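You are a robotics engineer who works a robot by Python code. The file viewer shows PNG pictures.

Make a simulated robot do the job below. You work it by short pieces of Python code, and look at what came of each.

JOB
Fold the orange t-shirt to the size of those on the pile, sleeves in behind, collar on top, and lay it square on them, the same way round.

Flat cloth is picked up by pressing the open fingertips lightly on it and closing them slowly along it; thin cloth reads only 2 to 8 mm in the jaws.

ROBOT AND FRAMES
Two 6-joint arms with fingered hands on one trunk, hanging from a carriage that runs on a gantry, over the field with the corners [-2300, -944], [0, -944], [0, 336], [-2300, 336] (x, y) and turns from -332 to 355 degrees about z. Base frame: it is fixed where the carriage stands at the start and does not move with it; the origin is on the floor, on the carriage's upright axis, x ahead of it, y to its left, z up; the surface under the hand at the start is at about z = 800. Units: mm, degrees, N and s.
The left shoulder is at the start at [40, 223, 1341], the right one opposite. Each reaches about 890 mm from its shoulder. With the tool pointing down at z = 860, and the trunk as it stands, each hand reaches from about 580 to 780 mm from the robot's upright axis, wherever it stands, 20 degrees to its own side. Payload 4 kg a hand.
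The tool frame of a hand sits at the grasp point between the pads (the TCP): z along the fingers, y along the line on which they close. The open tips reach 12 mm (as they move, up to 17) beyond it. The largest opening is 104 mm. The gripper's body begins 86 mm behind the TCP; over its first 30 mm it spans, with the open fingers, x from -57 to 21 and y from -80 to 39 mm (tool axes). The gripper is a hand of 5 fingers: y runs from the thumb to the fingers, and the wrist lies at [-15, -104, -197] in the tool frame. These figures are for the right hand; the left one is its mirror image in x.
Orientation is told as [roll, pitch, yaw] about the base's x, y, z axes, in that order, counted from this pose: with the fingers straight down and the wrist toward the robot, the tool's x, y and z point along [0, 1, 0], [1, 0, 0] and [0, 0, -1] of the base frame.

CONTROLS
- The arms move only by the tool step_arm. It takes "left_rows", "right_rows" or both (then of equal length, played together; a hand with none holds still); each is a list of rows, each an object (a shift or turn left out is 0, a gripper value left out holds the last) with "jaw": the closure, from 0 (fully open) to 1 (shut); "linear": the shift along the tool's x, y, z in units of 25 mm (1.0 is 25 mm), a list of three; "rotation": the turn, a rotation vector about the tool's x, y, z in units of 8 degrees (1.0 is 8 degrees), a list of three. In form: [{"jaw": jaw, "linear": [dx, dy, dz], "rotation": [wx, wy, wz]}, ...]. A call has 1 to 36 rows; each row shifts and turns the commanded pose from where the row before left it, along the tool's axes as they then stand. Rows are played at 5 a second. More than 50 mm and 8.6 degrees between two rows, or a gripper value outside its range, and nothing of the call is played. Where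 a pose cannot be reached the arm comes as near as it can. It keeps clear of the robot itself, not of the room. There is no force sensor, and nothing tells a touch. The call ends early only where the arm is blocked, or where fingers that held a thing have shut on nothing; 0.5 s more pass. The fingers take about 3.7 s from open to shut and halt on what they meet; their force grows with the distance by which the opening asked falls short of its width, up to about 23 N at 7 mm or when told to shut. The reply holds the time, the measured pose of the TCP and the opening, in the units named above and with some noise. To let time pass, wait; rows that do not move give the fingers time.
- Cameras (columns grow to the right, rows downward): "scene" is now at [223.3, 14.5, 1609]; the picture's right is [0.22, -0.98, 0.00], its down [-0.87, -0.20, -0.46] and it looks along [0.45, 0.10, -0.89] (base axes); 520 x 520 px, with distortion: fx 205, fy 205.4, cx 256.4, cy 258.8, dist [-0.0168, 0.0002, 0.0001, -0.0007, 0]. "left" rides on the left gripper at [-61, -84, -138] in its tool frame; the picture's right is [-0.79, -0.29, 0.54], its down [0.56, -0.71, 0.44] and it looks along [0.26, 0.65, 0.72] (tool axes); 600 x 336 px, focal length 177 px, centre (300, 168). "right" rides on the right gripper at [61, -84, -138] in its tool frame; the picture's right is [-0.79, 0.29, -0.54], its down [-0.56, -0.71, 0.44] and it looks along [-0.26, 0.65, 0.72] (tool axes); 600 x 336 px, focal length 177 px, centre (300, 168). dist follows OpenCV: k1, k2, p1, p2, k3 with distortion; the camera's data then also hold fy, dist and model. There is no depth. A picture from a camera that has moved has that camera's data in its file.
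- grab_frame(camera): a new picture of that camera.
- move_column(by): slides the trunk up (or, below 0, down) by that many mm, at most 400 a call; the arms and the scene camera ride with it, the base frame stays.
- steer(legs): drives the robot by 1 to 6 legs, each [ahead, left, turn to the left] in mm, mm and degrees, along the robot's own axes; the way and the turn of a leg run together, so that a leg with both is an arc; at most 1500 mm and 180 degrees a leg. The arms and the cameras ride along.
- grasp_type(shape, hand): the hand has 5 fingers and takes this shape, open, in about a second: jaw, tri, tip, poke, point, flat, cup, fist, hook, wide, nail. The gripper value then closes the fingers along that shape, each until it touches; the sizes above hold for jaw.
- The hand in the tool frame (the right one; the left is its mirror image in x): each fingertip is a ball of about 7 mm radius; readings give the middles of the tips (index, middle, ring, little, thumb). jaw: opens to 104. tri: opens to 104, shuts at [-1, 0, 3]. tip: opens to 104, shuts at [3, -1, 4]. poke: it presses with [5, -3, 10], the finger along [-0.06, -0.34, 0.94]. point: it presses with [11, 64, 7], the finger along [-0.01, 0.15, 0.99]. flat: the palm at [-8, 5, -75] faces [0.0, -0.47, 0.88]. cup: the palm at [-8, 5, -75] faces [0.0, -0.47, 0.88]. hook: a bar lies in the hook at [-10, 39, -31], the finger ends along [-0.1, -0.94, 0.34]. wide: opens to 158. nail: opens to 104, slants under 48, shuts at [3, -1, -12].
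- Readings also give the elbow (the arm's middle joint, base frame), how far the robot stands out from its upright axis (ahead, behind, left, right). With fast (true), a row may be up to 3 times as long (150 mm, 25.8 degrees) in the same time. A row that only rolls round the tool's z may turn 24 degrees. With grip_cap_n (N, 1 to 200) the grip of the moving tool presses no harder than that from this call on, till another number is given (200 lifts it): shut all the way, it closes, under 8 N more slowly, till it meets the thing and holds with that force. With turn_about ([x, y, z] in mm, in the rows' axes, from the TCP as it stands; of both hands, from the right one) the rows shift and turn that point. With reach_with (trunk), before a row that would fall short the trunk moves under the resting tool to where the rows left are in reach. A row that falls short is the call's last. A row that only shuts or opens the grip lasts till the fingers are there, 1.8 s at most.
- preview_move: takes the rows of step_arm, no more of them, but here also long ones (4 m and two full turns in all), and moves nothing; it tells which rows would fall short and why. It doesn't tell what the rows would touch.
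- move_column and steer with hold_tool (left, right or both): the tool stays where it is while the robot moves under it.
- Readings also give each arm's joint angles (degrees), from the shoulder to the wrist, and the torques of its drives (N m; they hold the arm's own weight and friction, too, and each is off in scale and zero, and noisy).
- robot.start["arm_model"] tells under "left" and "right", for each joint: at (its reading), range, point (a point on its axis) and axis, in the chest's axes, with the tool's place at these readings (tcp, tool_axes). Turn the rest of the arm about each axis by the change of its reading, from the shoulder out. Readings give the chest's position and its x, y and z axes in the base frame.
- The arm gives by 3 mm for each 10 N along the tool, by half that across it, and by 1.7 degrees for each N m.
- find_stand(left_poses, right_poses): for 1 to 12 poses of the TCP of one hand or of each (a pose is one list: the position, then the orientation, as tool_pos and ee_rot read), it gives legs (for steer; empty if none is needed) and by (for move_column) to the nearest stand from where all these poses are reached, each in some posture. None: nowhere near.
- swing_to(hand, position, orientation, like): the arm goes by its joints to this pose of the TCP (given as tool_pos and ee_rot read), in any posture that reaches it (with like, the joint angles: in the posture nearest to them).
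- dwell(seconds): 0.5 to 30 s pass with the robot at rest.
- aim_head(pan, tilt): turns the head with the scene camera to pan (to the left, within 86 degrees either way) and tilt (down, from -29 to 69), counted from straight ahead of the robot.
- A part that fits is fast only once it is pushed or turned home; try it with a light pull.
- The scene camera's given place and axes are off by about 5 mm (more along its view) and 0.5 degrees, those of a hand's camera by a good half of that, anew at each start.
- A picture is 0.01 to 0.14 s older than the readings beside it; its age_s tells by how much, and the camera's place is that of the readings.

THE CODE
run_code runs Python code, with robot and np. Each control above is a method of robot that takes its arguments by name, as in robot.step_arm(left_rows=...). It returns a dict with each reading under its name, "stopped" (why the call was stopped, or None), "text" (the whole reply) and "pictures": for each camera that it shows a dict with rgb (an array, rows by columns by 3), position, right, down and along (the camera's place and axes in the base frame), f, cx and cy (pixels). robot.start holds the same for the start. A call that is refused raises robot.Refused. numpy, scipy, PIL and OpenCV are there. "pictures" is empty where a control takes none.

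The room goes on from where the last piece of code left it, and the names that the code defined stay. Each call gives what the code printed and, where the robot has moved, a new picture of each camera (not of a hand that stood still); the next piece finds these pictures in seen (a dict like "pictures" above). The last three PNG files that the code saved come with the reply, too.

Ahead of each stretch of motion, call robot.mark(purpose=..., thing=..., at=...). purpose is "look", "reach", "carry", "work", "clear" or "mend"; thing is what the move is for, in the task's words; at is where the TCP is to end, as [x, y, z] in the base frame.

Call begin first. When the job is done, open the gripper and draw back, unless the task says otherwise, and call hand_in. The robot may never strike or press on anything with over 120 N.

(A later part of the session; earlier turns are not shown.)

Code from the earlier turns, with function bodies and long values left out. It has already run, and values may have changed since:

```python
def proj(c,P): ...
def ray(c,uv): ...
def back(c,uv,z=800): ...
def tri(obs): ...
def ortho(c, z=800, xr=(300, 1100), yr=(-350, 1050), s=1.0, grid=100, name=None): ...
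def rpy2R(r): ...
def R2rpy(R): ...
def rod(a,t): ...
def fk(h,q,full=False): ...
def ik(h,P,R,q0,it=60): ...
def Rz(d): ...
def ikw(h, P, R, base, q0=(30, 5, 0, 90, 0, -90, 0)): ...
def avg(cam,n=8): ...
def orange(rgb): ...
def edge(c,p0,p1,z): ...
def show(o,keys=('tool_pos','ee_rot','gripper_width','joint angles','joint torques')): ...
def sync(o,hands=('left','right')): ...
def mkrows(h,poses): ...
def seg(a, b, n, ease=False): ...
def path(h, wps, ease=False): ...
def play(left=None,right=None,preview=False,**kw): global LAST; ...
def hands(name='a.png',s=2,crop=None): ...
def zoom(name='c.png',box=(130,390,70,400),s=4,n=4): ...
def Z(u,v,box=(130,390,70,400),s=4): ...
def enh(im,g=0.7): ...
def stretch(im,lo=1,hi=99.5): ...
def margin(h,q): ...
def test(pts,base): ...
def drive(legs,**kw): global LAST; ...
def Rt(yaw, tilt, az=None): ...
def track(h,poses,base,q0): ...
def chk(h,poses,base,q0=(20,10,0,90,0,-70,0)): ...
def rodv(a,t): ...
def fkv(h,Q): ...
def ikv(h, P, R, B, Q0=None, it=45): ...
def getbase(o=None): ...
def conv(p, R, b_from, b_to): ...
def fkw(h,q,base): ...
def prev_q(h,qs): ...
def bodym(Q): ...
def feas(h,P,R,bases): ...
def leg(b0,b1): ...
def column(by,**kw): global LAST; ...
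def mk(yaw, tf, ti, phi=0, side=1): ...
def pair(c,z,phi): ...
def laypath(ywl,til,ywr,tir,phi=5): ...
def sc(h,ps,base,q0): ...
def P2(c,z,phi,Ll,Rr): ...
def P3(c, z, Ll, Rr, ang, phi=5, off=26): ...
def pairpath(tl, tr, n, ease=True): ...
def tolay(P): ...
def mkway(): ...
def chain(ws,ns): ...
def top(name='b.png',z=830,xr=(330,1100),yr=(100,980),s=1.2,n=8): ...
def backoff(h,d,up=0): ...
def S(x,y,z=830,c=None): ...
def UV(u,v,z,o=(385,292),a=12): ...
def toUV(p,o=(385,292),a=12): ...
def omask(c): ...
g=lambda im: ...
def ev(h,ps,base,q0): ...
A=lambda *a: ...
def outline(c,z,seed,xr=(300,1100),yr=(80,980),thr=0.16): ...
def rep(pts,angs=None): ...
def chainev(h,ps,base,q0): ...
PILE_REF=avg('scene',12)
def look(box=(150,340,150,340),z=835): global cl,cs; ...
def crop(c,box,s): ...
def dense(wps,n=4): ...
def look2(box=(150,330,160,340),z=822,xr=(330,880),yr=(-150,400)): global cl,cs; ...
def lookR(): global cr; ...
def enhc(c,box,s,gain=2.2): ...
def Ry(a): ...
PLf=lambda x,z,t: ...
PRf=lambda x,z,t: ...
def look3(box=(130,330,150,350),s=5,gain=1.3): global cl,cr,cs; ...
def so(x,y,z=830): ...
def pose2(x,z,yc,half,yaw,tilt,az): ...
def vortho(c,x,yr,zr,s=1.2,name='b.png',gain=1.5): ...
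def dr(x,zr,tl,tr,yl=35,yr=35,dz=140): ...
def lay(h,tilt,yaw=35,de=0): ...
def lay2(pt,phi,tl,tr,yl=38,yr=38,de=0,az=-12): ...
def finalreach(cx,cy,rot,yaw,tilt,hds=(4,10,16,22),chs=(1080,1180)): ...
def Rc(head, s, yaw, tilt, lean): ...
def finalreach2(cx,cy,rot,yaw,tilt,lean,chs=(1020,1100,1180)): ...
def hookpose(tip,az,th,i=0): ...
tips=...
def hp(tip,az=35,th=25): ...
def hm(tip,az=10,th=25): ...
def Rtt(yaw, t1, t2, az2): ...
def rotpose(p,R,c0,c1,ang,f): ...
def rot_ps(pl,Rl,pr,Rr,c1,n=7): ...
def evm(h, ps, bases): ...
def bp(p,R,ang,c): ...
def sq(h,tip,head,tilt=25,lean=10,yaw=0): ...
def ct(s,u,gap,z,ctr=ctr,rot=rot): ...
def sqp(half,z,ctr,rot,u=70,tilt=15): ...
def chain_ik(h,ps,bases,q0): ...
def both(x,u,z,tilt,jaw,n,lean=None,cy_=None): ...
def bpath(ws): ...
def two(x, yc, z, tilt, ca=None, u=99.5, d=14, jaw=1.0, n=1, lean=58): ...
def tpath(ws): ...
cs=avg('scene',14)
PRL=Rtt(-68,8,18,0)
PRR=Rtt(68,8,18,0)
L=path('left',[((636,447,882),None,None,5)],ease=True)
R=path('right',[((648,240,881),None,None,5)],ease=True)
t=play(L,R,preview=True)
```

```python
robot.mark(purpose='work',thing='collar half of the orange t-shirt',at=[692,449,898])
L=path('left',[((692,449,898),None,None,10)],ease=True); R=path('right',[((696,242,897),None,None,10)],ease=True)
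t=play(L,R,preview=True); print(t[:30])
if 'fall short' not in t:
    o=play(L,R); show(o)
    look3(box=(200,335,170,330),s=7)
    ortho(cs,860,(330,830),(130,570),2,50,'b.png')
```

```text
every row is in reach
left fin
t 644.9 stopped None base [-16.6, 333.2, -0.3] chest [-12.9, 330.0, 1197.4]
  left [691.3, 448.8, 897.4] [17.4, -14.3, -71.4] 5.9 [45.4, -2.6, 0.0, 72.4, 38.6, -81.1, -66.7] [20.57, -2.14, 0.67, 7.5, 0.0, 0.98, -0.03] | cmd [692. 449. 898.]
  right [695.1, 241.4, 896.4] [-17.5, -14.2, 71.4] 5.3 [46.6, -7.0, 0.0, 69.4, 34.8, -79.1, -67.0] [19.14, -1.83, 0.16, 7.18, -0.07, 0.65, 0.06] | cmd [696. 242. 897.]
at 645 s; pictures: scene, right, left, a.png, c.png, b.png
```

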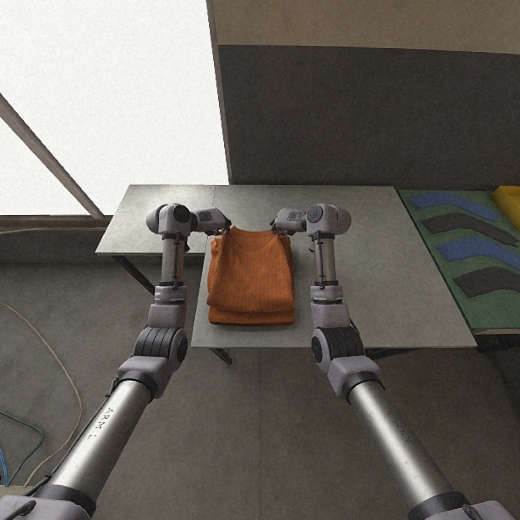

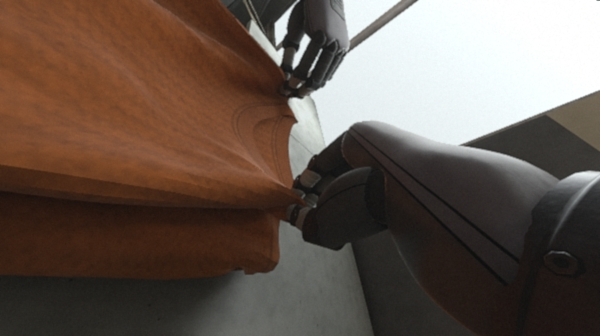

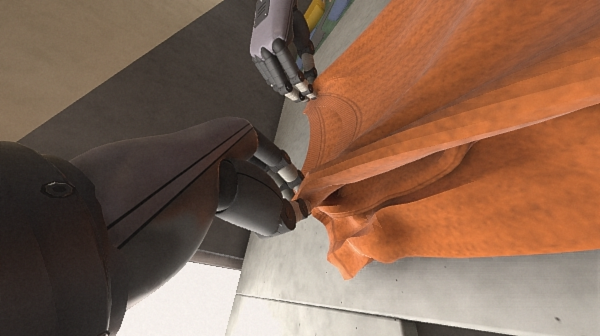

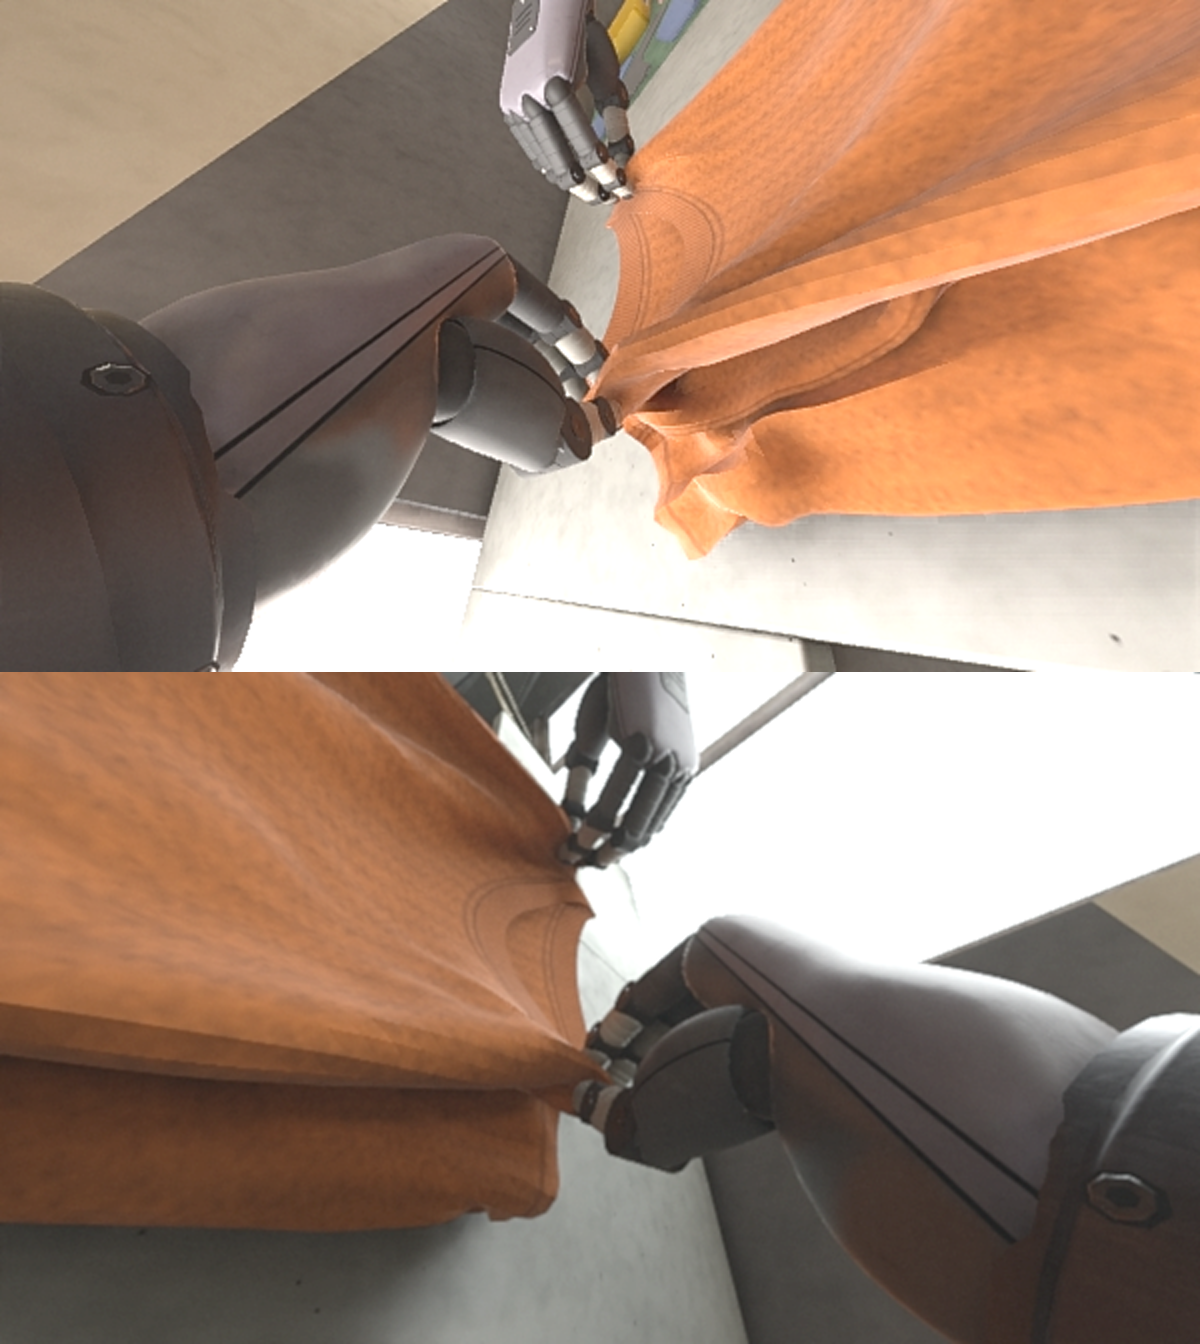

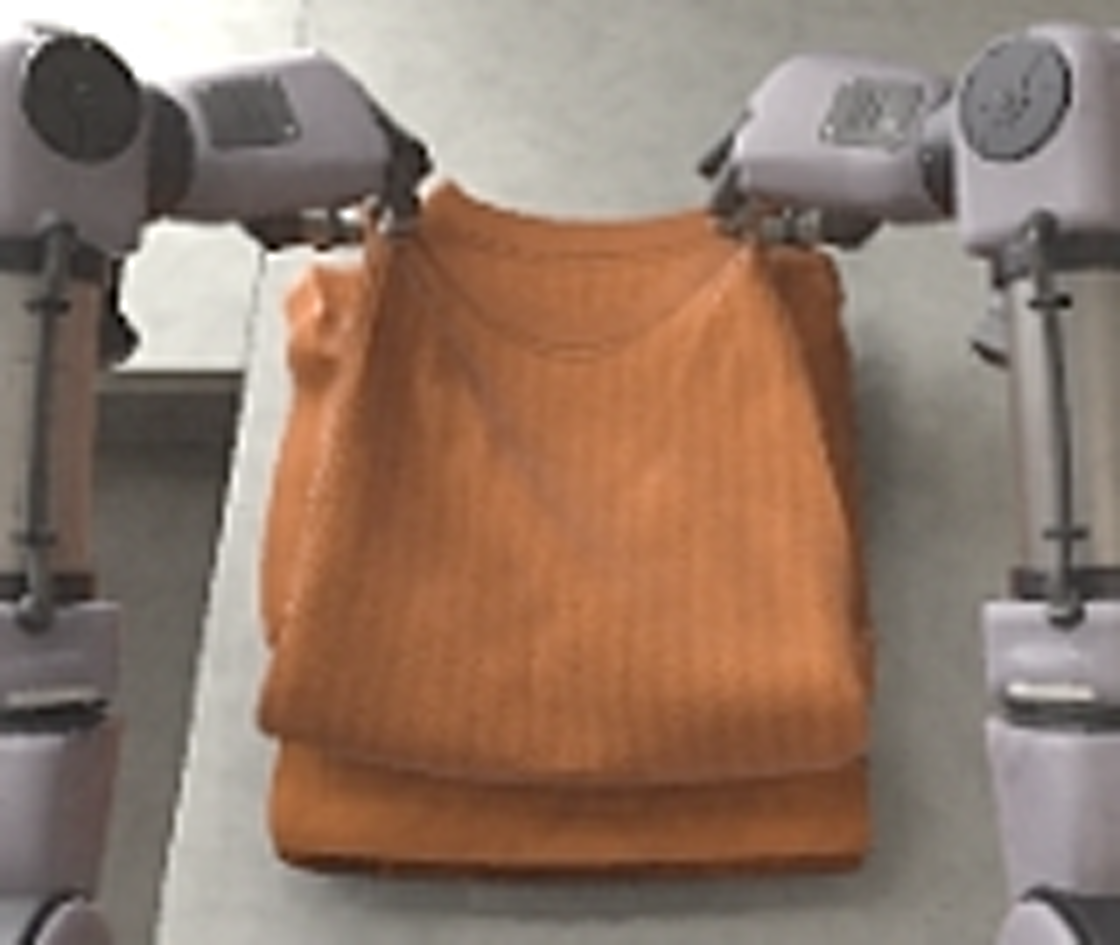

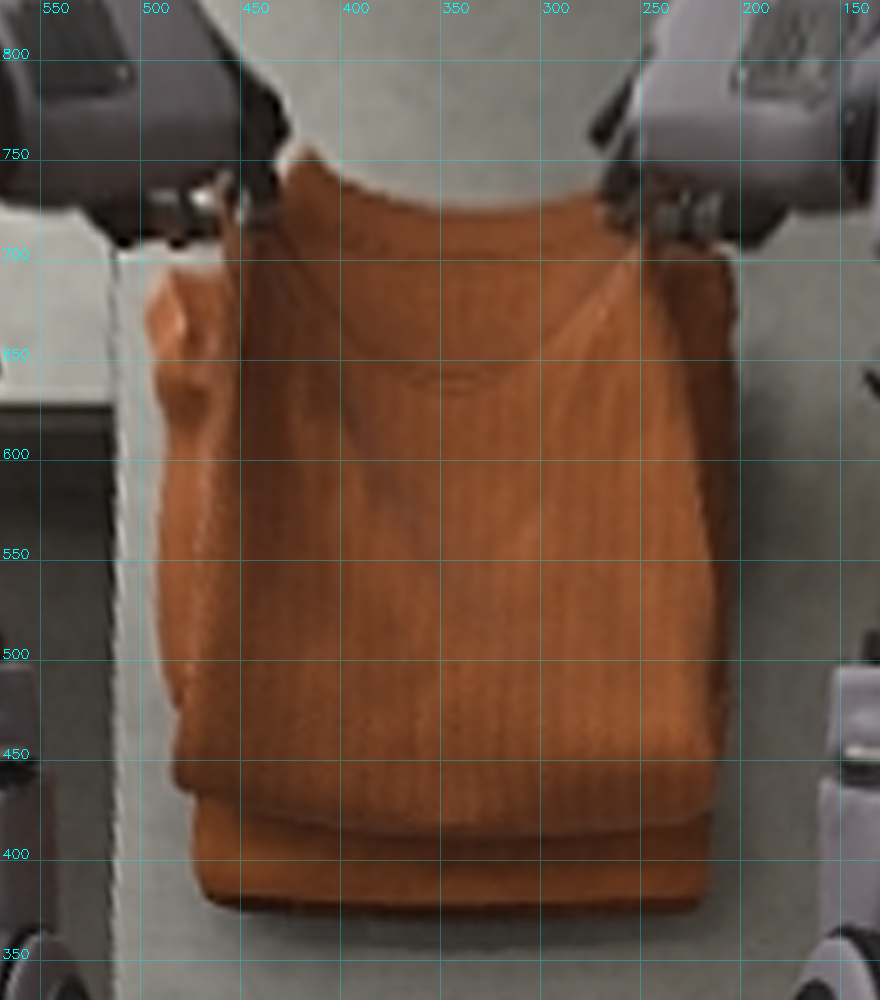

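```python
c0=robot.start['pictures']['scene']
im=ortho(c0,803,(300,1100),(-350,1000),1,100,'a.png')
ortho(PILE_REF,835,(600,1080),(540,980),2,50,'b.png')
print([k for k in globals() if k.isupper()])
```

```text
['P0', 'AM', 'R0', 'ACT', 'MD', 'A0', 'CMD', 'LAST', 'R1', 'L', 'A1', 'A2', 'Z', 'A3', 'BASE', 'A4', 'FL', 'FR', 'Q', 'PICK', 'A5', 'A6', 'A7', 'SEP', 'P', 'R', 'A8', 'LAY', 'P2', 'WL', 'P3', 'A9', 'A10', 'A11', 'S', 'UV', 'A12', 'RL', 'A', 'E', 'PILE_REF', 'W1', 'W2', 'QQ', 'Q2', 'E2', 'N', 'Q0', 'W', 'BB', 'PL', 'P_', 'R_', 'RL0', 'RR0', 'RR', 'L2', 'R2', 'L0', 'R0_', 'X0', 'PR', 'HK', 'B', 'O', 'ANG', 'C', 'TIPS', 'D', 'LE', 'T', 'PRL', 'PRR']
at 645 s; pictures: a.png, b.png
```

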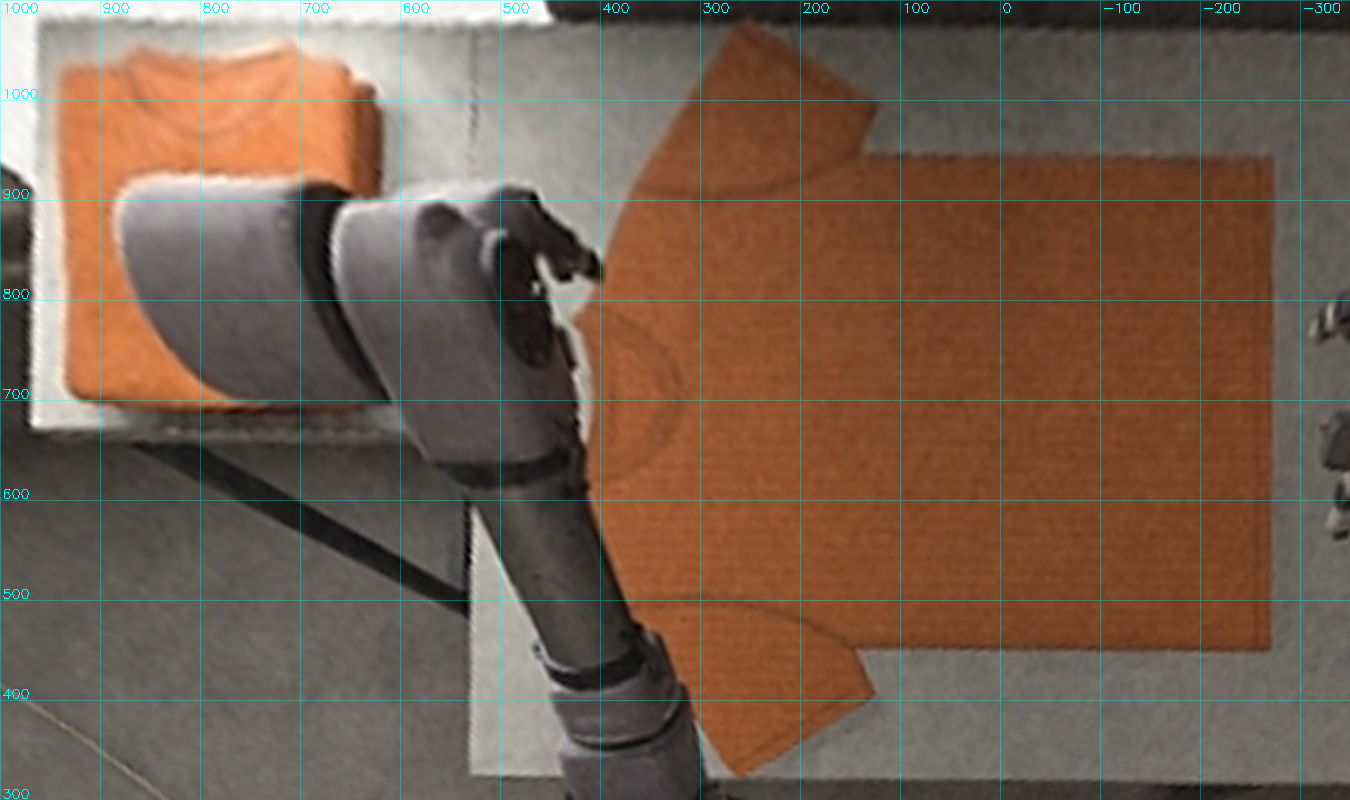

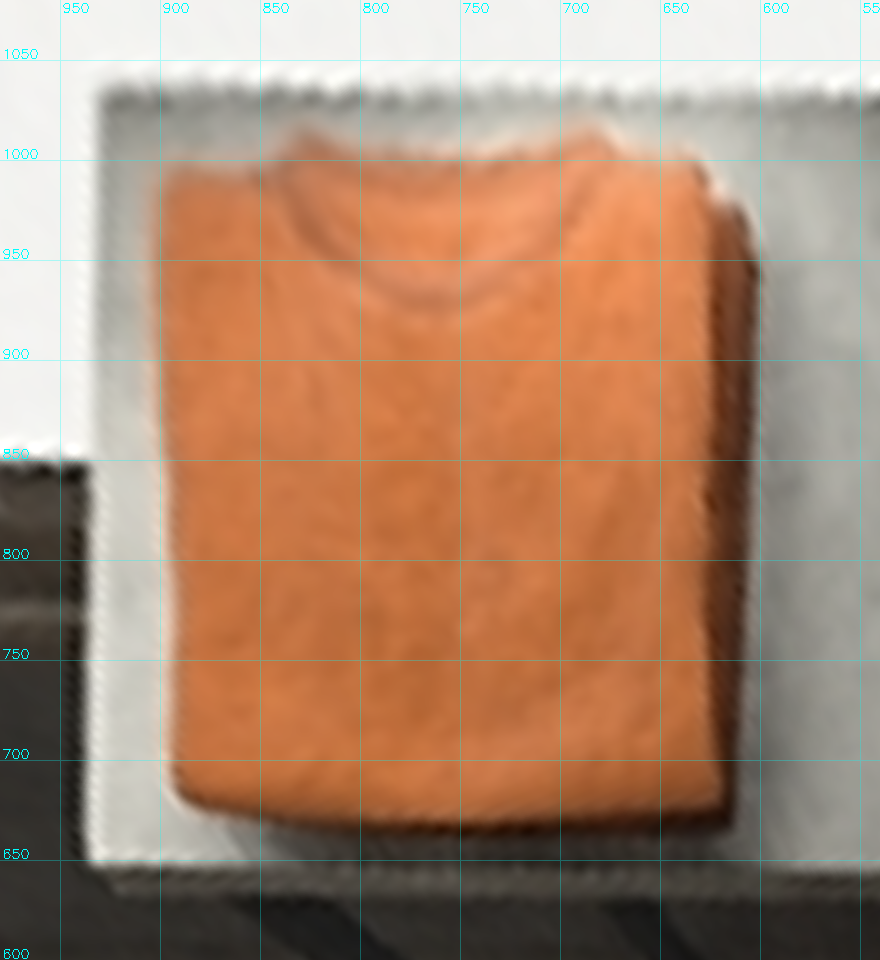

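```python
robot.mark(purpose='work',thing='collar half of the orange t-shirt',at=[736,452,868])
L=path('left',[((730,452,892),None,None,7),((737,452,868),None,None,4)]); R=path('right',[((736,243,891),None,None,7),((743,243,866),None,None,4)])
t=play(L,R,preview=True); print(t[:30])
if 'fall short' not in t:
    o=play(L,R); show(o)
    look3(box=(190,335,170,330),s=7)
    ortho(cs,855,(330,830),(130,570),2,50,'b.png')
```

```text
every row is in reach
left fin
t 647.6 stopped None base [-16.6, 333.2, -0.3] chest [-12.8, 330.0, 1197.4]
  left [736.0, 451.2, 866.7] [17.4, -14.3, -71.4] 5.9 [55.1, -1.7, 0.0, 48.5, 42.0, -70.4, -76.2] [21.75, -1.43, 0.71, 8.46, -0.01, 0.9, -0.03] | cmd [737. 452. 868.]
  right [742.3, 242.6, 865.2] [-17.5, -14.2, 71.3] 5.3 [58.1, -5.6, 0.0, 42.1, 39.6, -66.2, -76.7] [21.7, -1.15, 0.25, 7.13, 0.09, 0.58, -0.01] | cmd [743. 243. 866.]
at 648 s; pictures: scene, right, left, a.png, c.png, b.png
```

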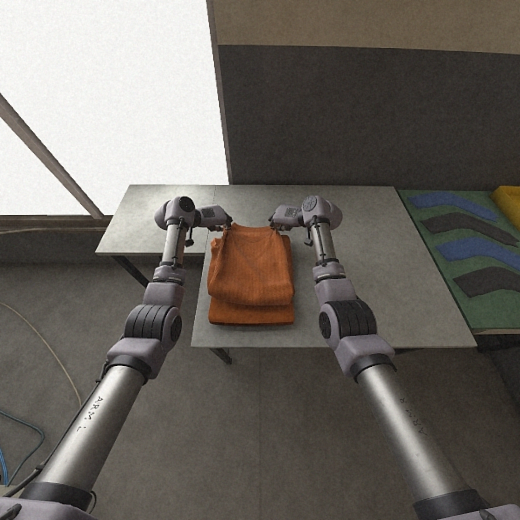

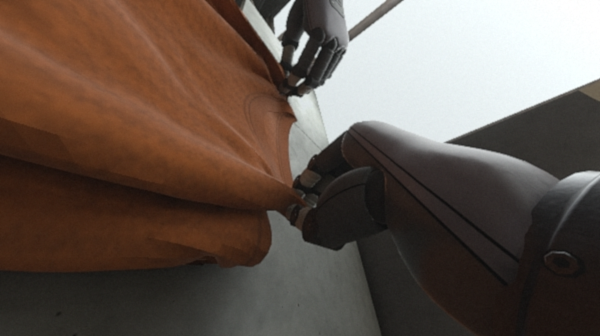

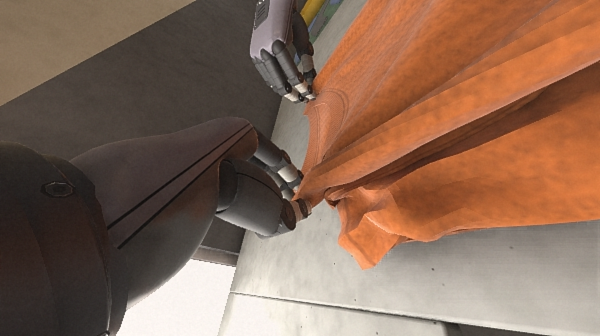

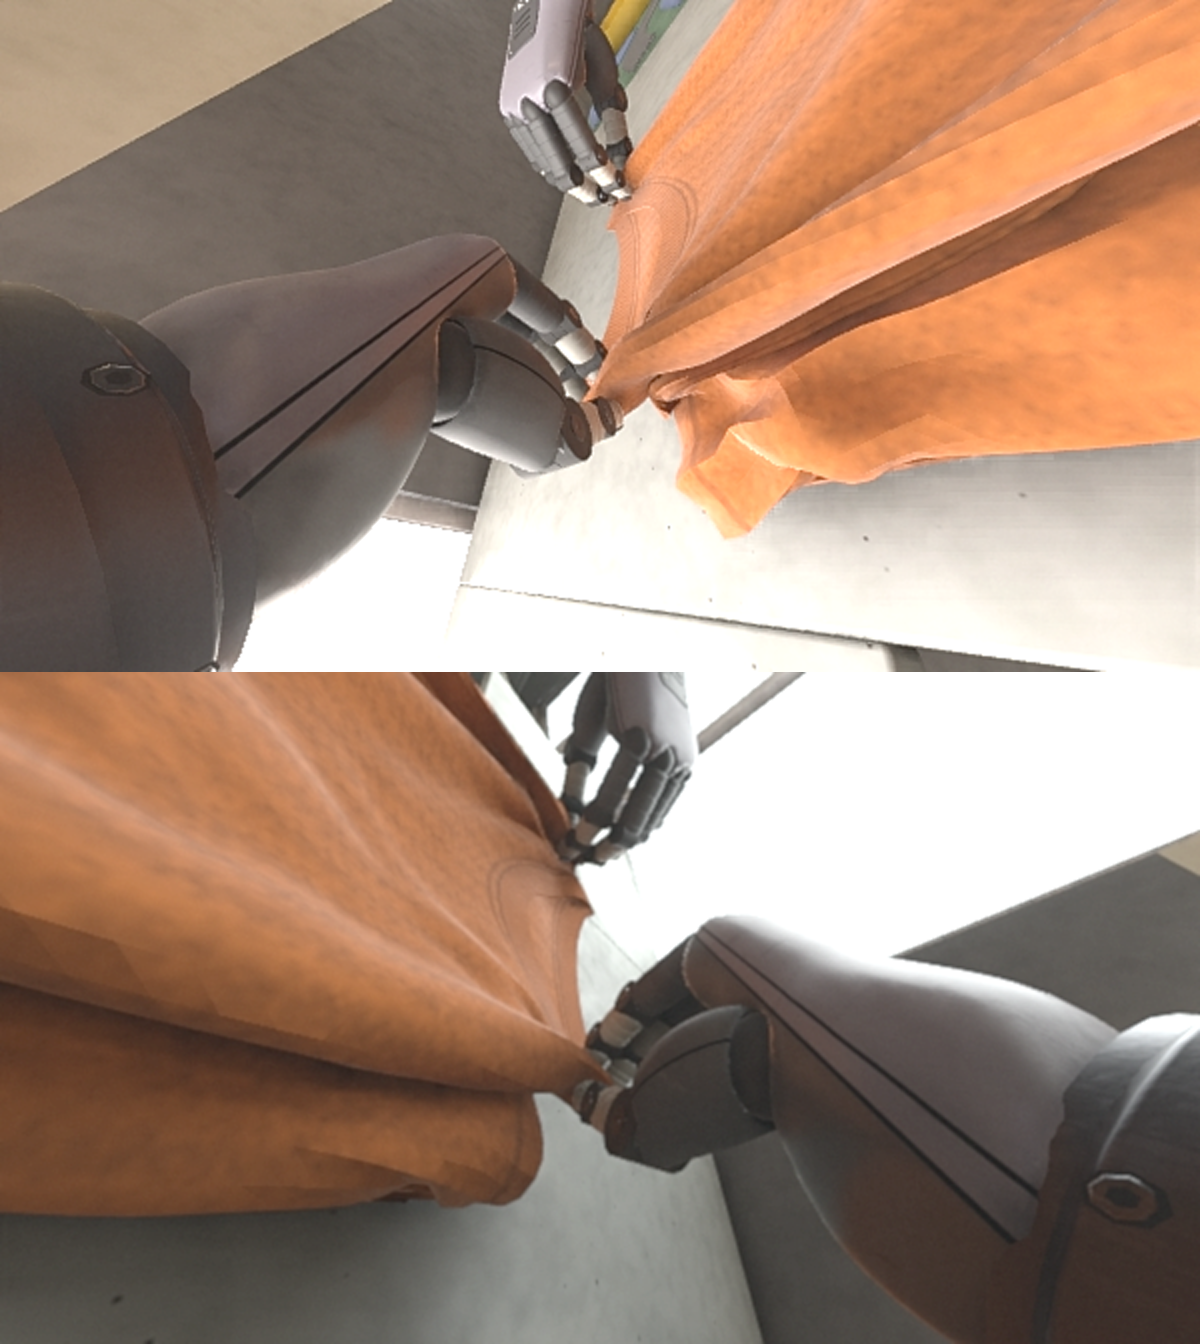

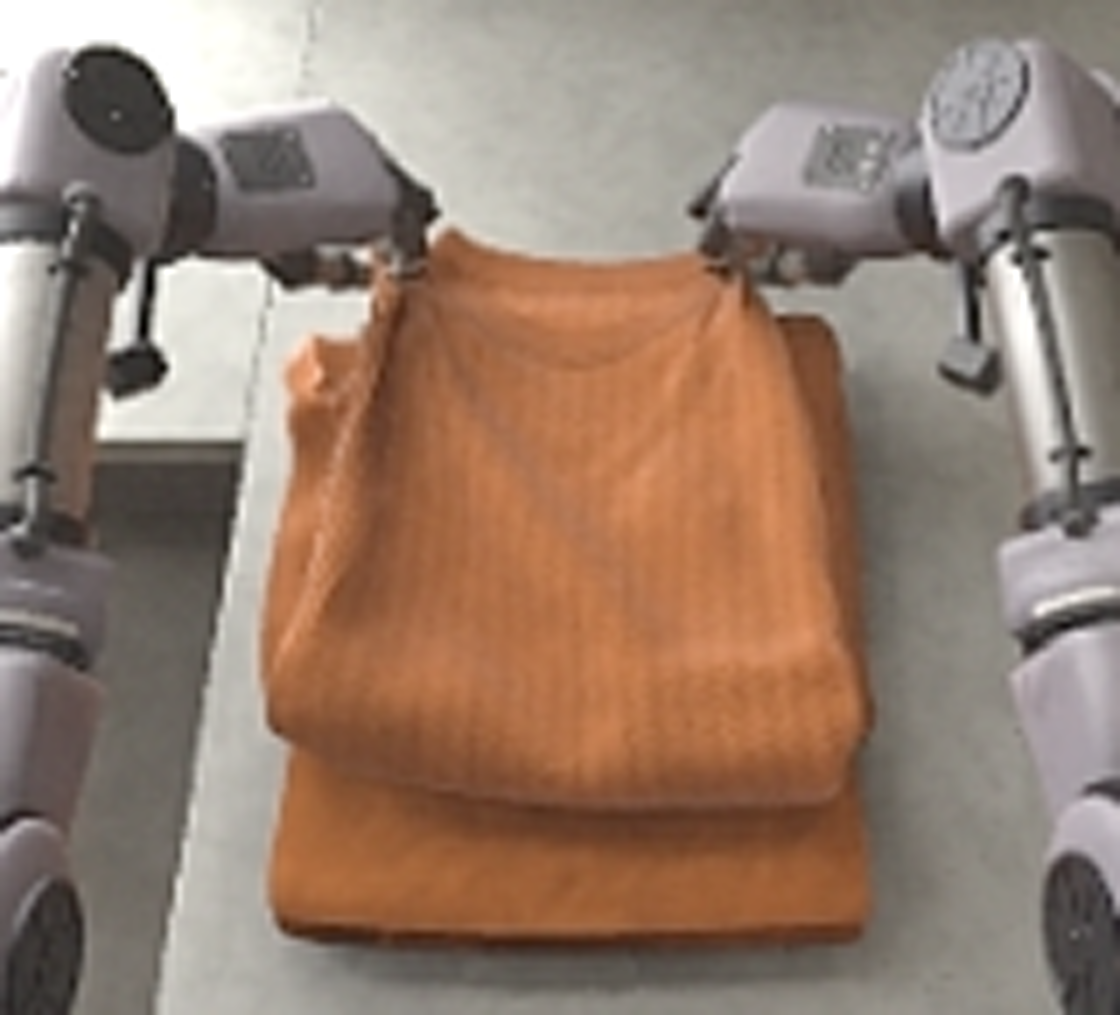

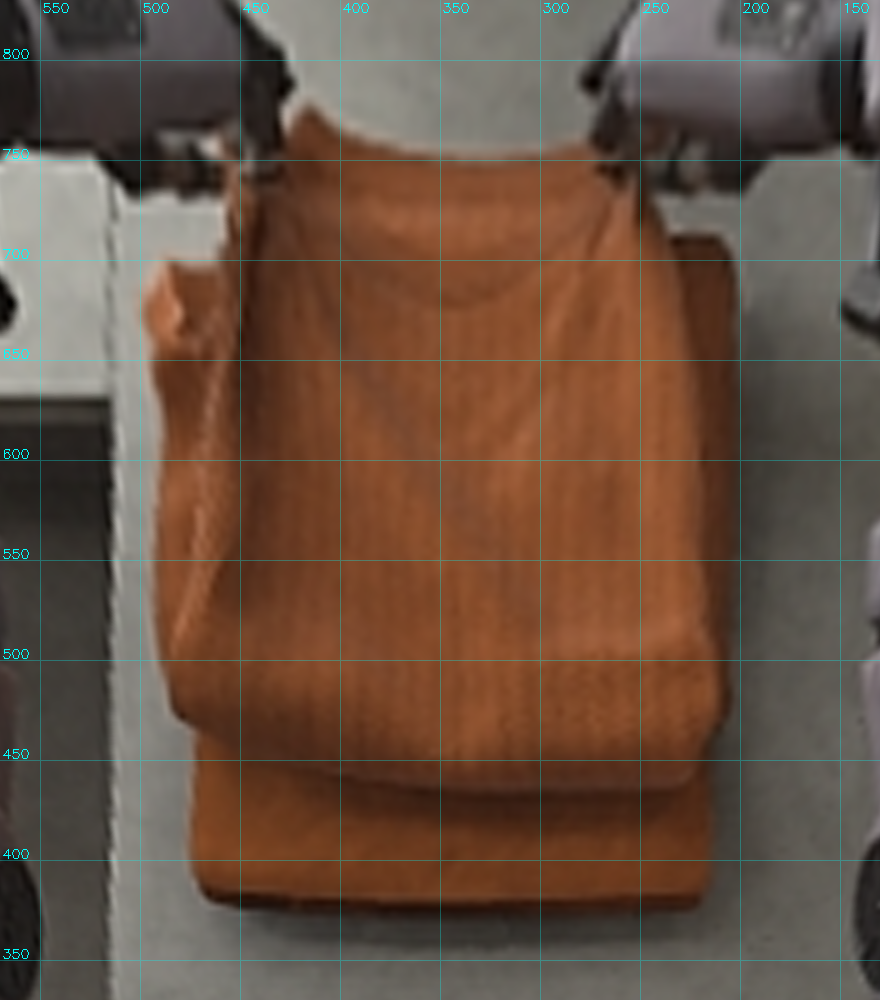

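```python
robot.mark(purpose='clear',thing='orange t-shirt',at=[720,475,925])
L=path('left',[((737,456,861),None,0.9,2),((736,466,863),None,0.7,4),((730,472,895),None,0.68,3),((705,476,930),None,0.68,3)])
R=path('right',[((743,239,859),None,0.9,2),((742,229,861),None,0.7,4),((735,222,895),None,0.68,3),((708,216,930),None,0.68,3)])
t=play(L,R,preview=True); print(t[:30])
if 'fall short' not in t:
    o=play(L,R); show(o)
    look3(box=(190,335,170,330),s=7)
    ortho(cs,855,(330,830),(130,570),2,50,'b.png')
```

```text
every row is in reach
left fin
t 650.5 stopped None base [-16.6, 333.2, -0.3] chest [-12.8, 330.1, 1197.4]
  left [704.4, 475.8, 928.8] [17.4, -14.2, -71.3] 33.0 [49.8, 0.7, 0.0, 69.9, 41.6, -83.2, -66.1] [21.3, -0.25, 0.72, 7.72, 0.22, 1.0, -0.11] | cmd [705. 476. 930.]
  right [706.9, 215.2, 929.0] [-17.5, -14.2, 71.3] 32.0 [50.7, -3.8, 0.0, 68.1, 37.7, -81.7, -66.0] [20.65, -1.15, 0.19, 6.64, 0.15, 0.68, 0.01] | cmd [708. 216. 930.]
at 650 s; pictures: scene, right, left, a.png, c.png, b.png
```

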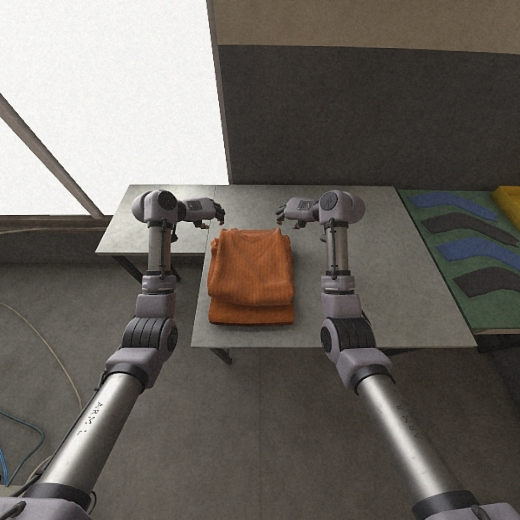

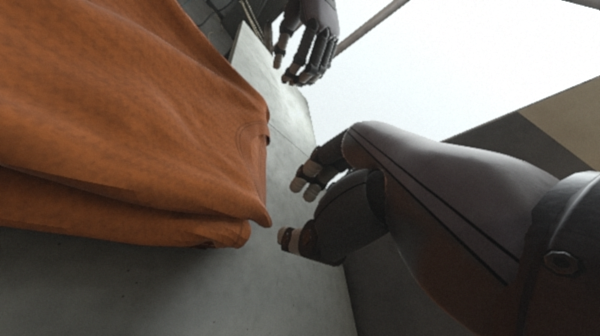

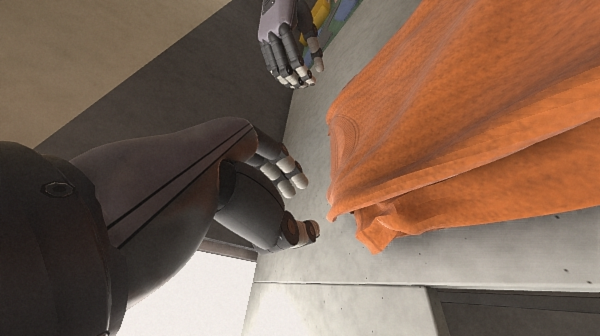

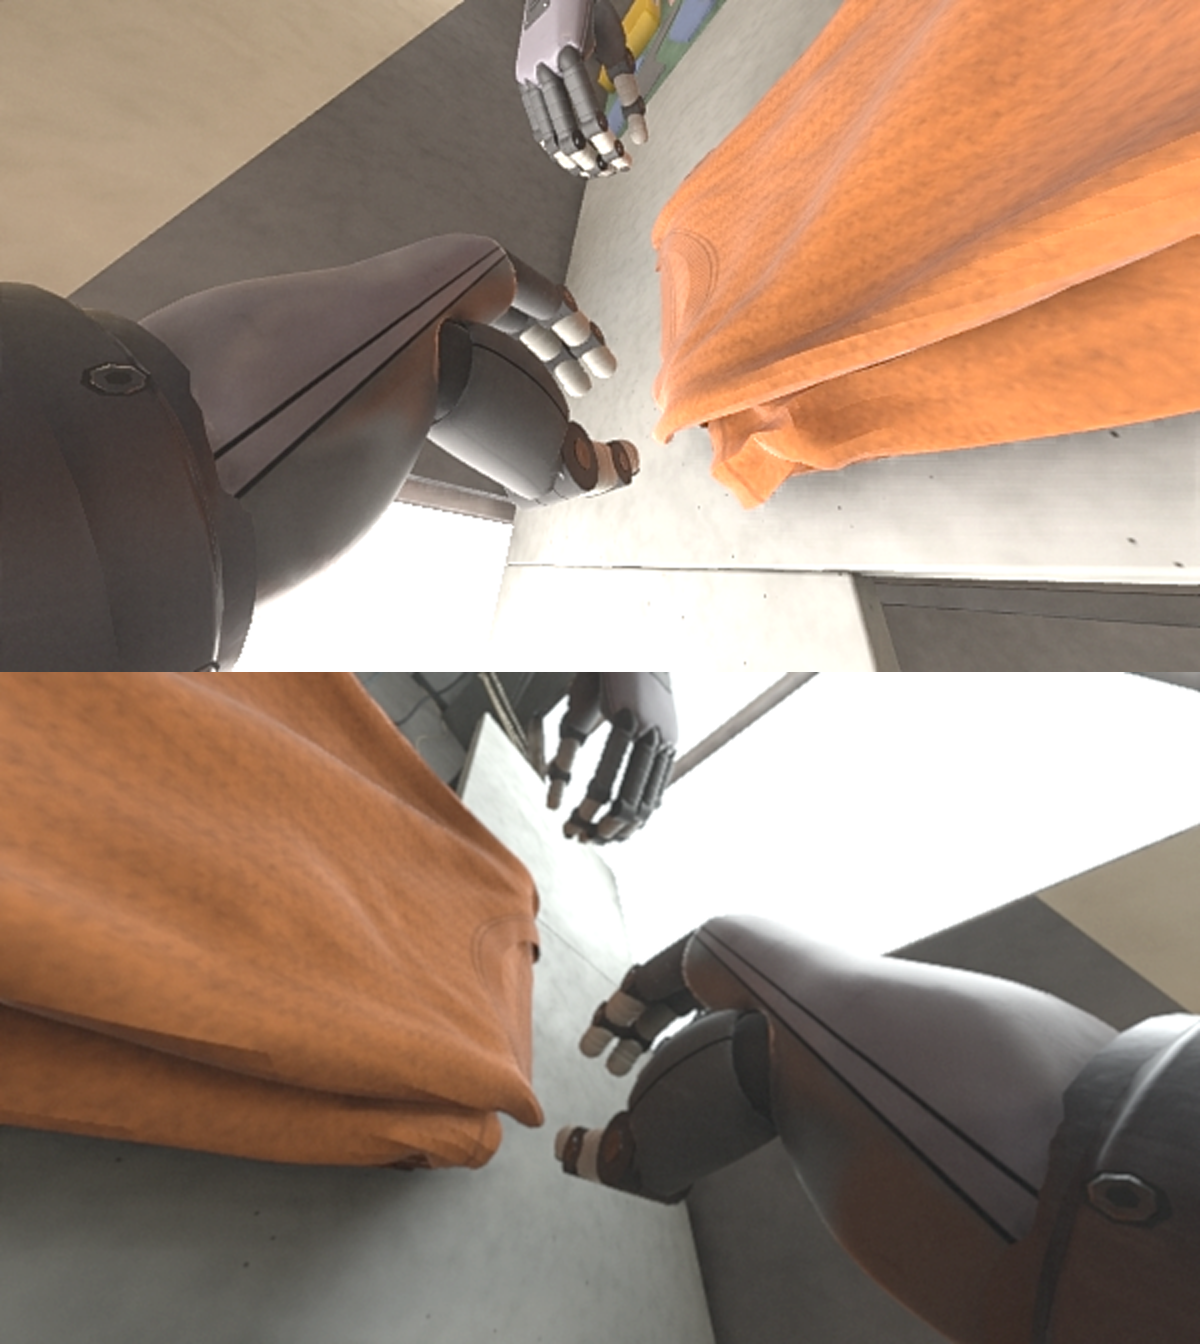

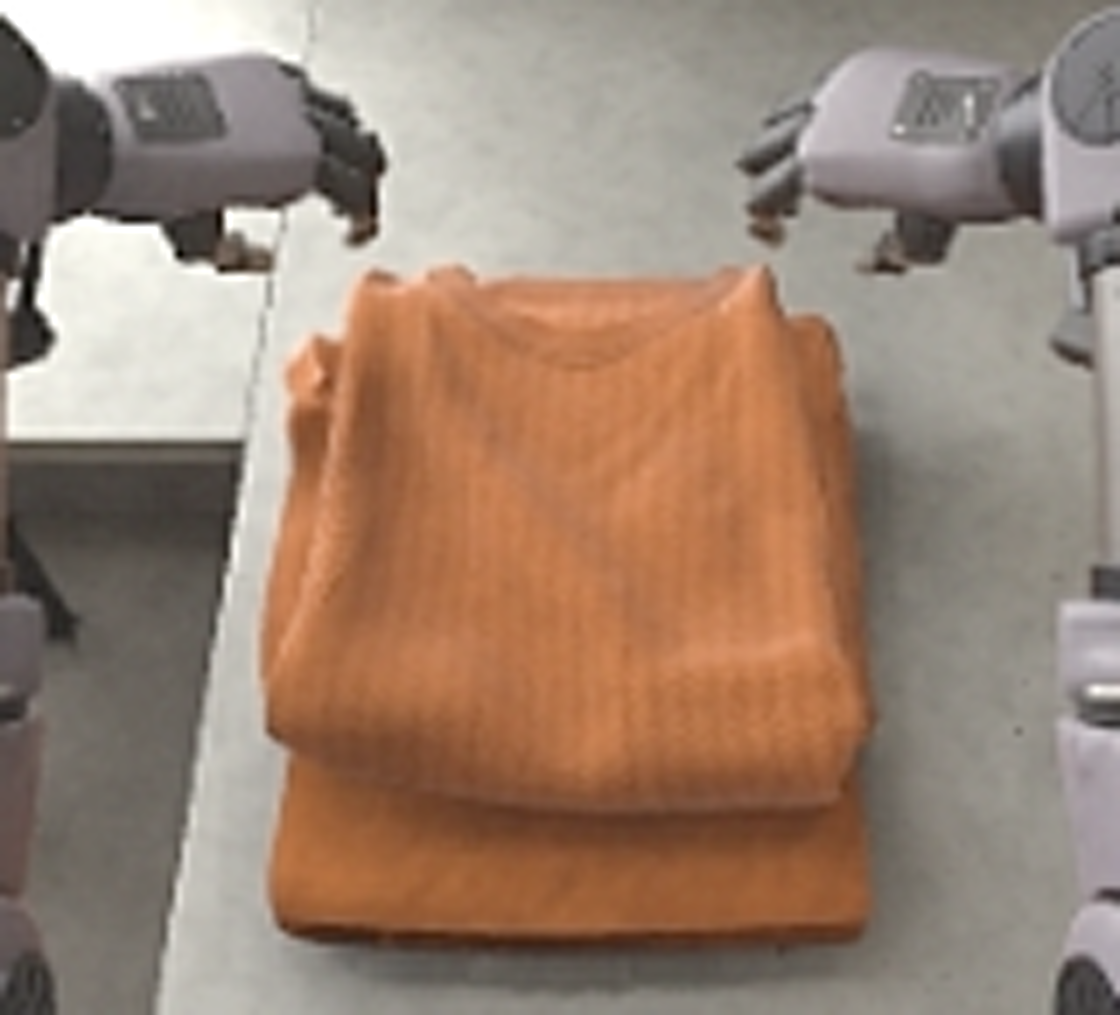

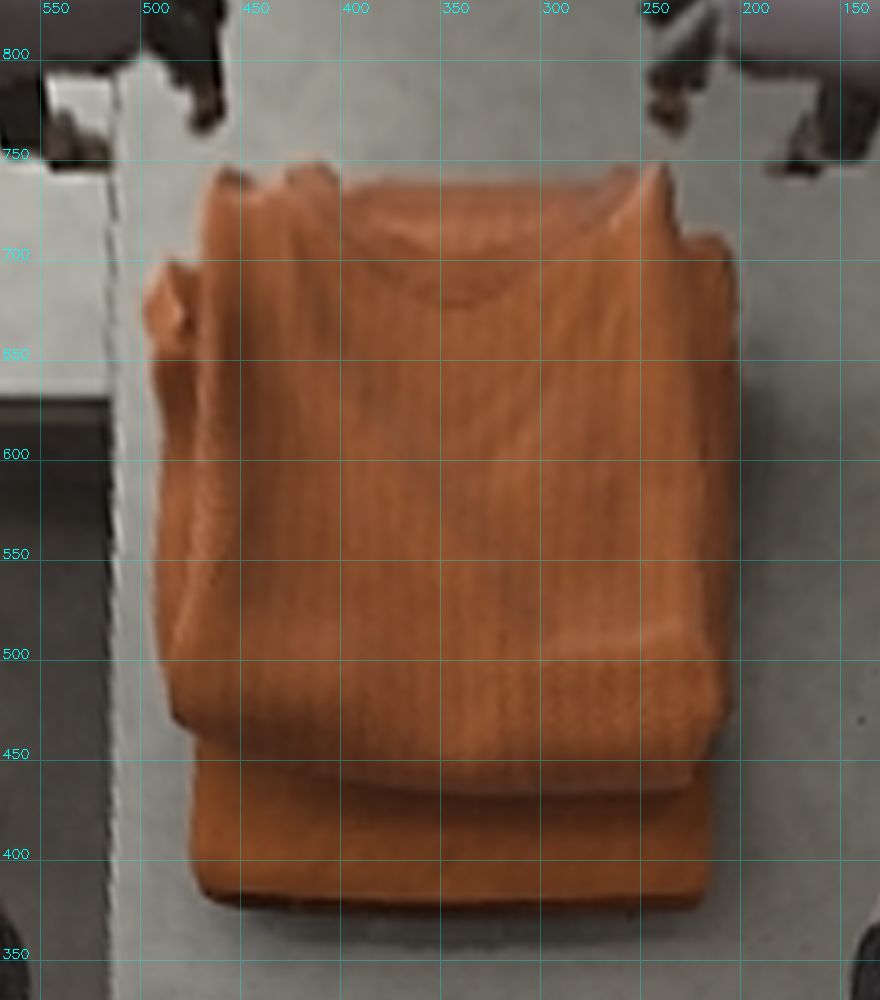

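```python
b0=getbase(); b1=(-185,330,b0[2],b0[3])
for h,P_,R_ in (('left',(495,437,850),PRL),('right',(485,255,850),PRR)):
    ps=[(A(*P_)+A(dx,0,dz),R_) for dx,dz in ((0,70),(0,0),(-45,0),(-45,60))]
    print(h,evm(h,ps,[b1,(-200,330,0,b0[3])])[0])
print(leg(b0,b1))
```

```text
left [[14.7 13.9 10.3 11.4]
 [15.4 14.8 11.3 12.1]]
right [[ 8.9  8.5  3.9  4.6]
 [10.5 10.1  5.8  6.5]]
[-172.19663268842294, -1.0815224308108387, 0.0]
at 650 s; pictures: none, as the robot has not moved
```

```python
robot.mark(purpose='reach',thing='fold of the orange t-shirt',at=[515,476,930])
o=drive([[-190,0,0]]); show(o)
look3(box=(150,300,180,330),s=7)
ortho(cs,855,(330,830),(130,570),2,50,'b.png')
```

```text
t 652.3 stopped None base [-197.7, 330.9, -0.3] chest [-196.5, 331.1, 1197.4]
  left [520.9, 476.7, 928.6] [17.4, -14.2, -71.4] 33.0 [49.9, 0.7, 0.0, 69.8, 41.7, -83.2, -66.2] [21.21, -0.9, 0.45, 8.19, 0.17, 0.95, -0.04] | cmd [520.9 476.7 928.6]
  right [523.4, 216.5, 928.8] [-17.5, -14.2, 71.4] 32.0 [50.8, -3.8, 0.0, 67.9, 37.7, -81.7, -66.0] [19.78, -0.94, 0.17, 7.07, 0.05, 0.63, 0.07] | cmd [523.4 216.5 928.8]
at 652 s; pictures: scene, right, left, a.png, c.png, b.png
```

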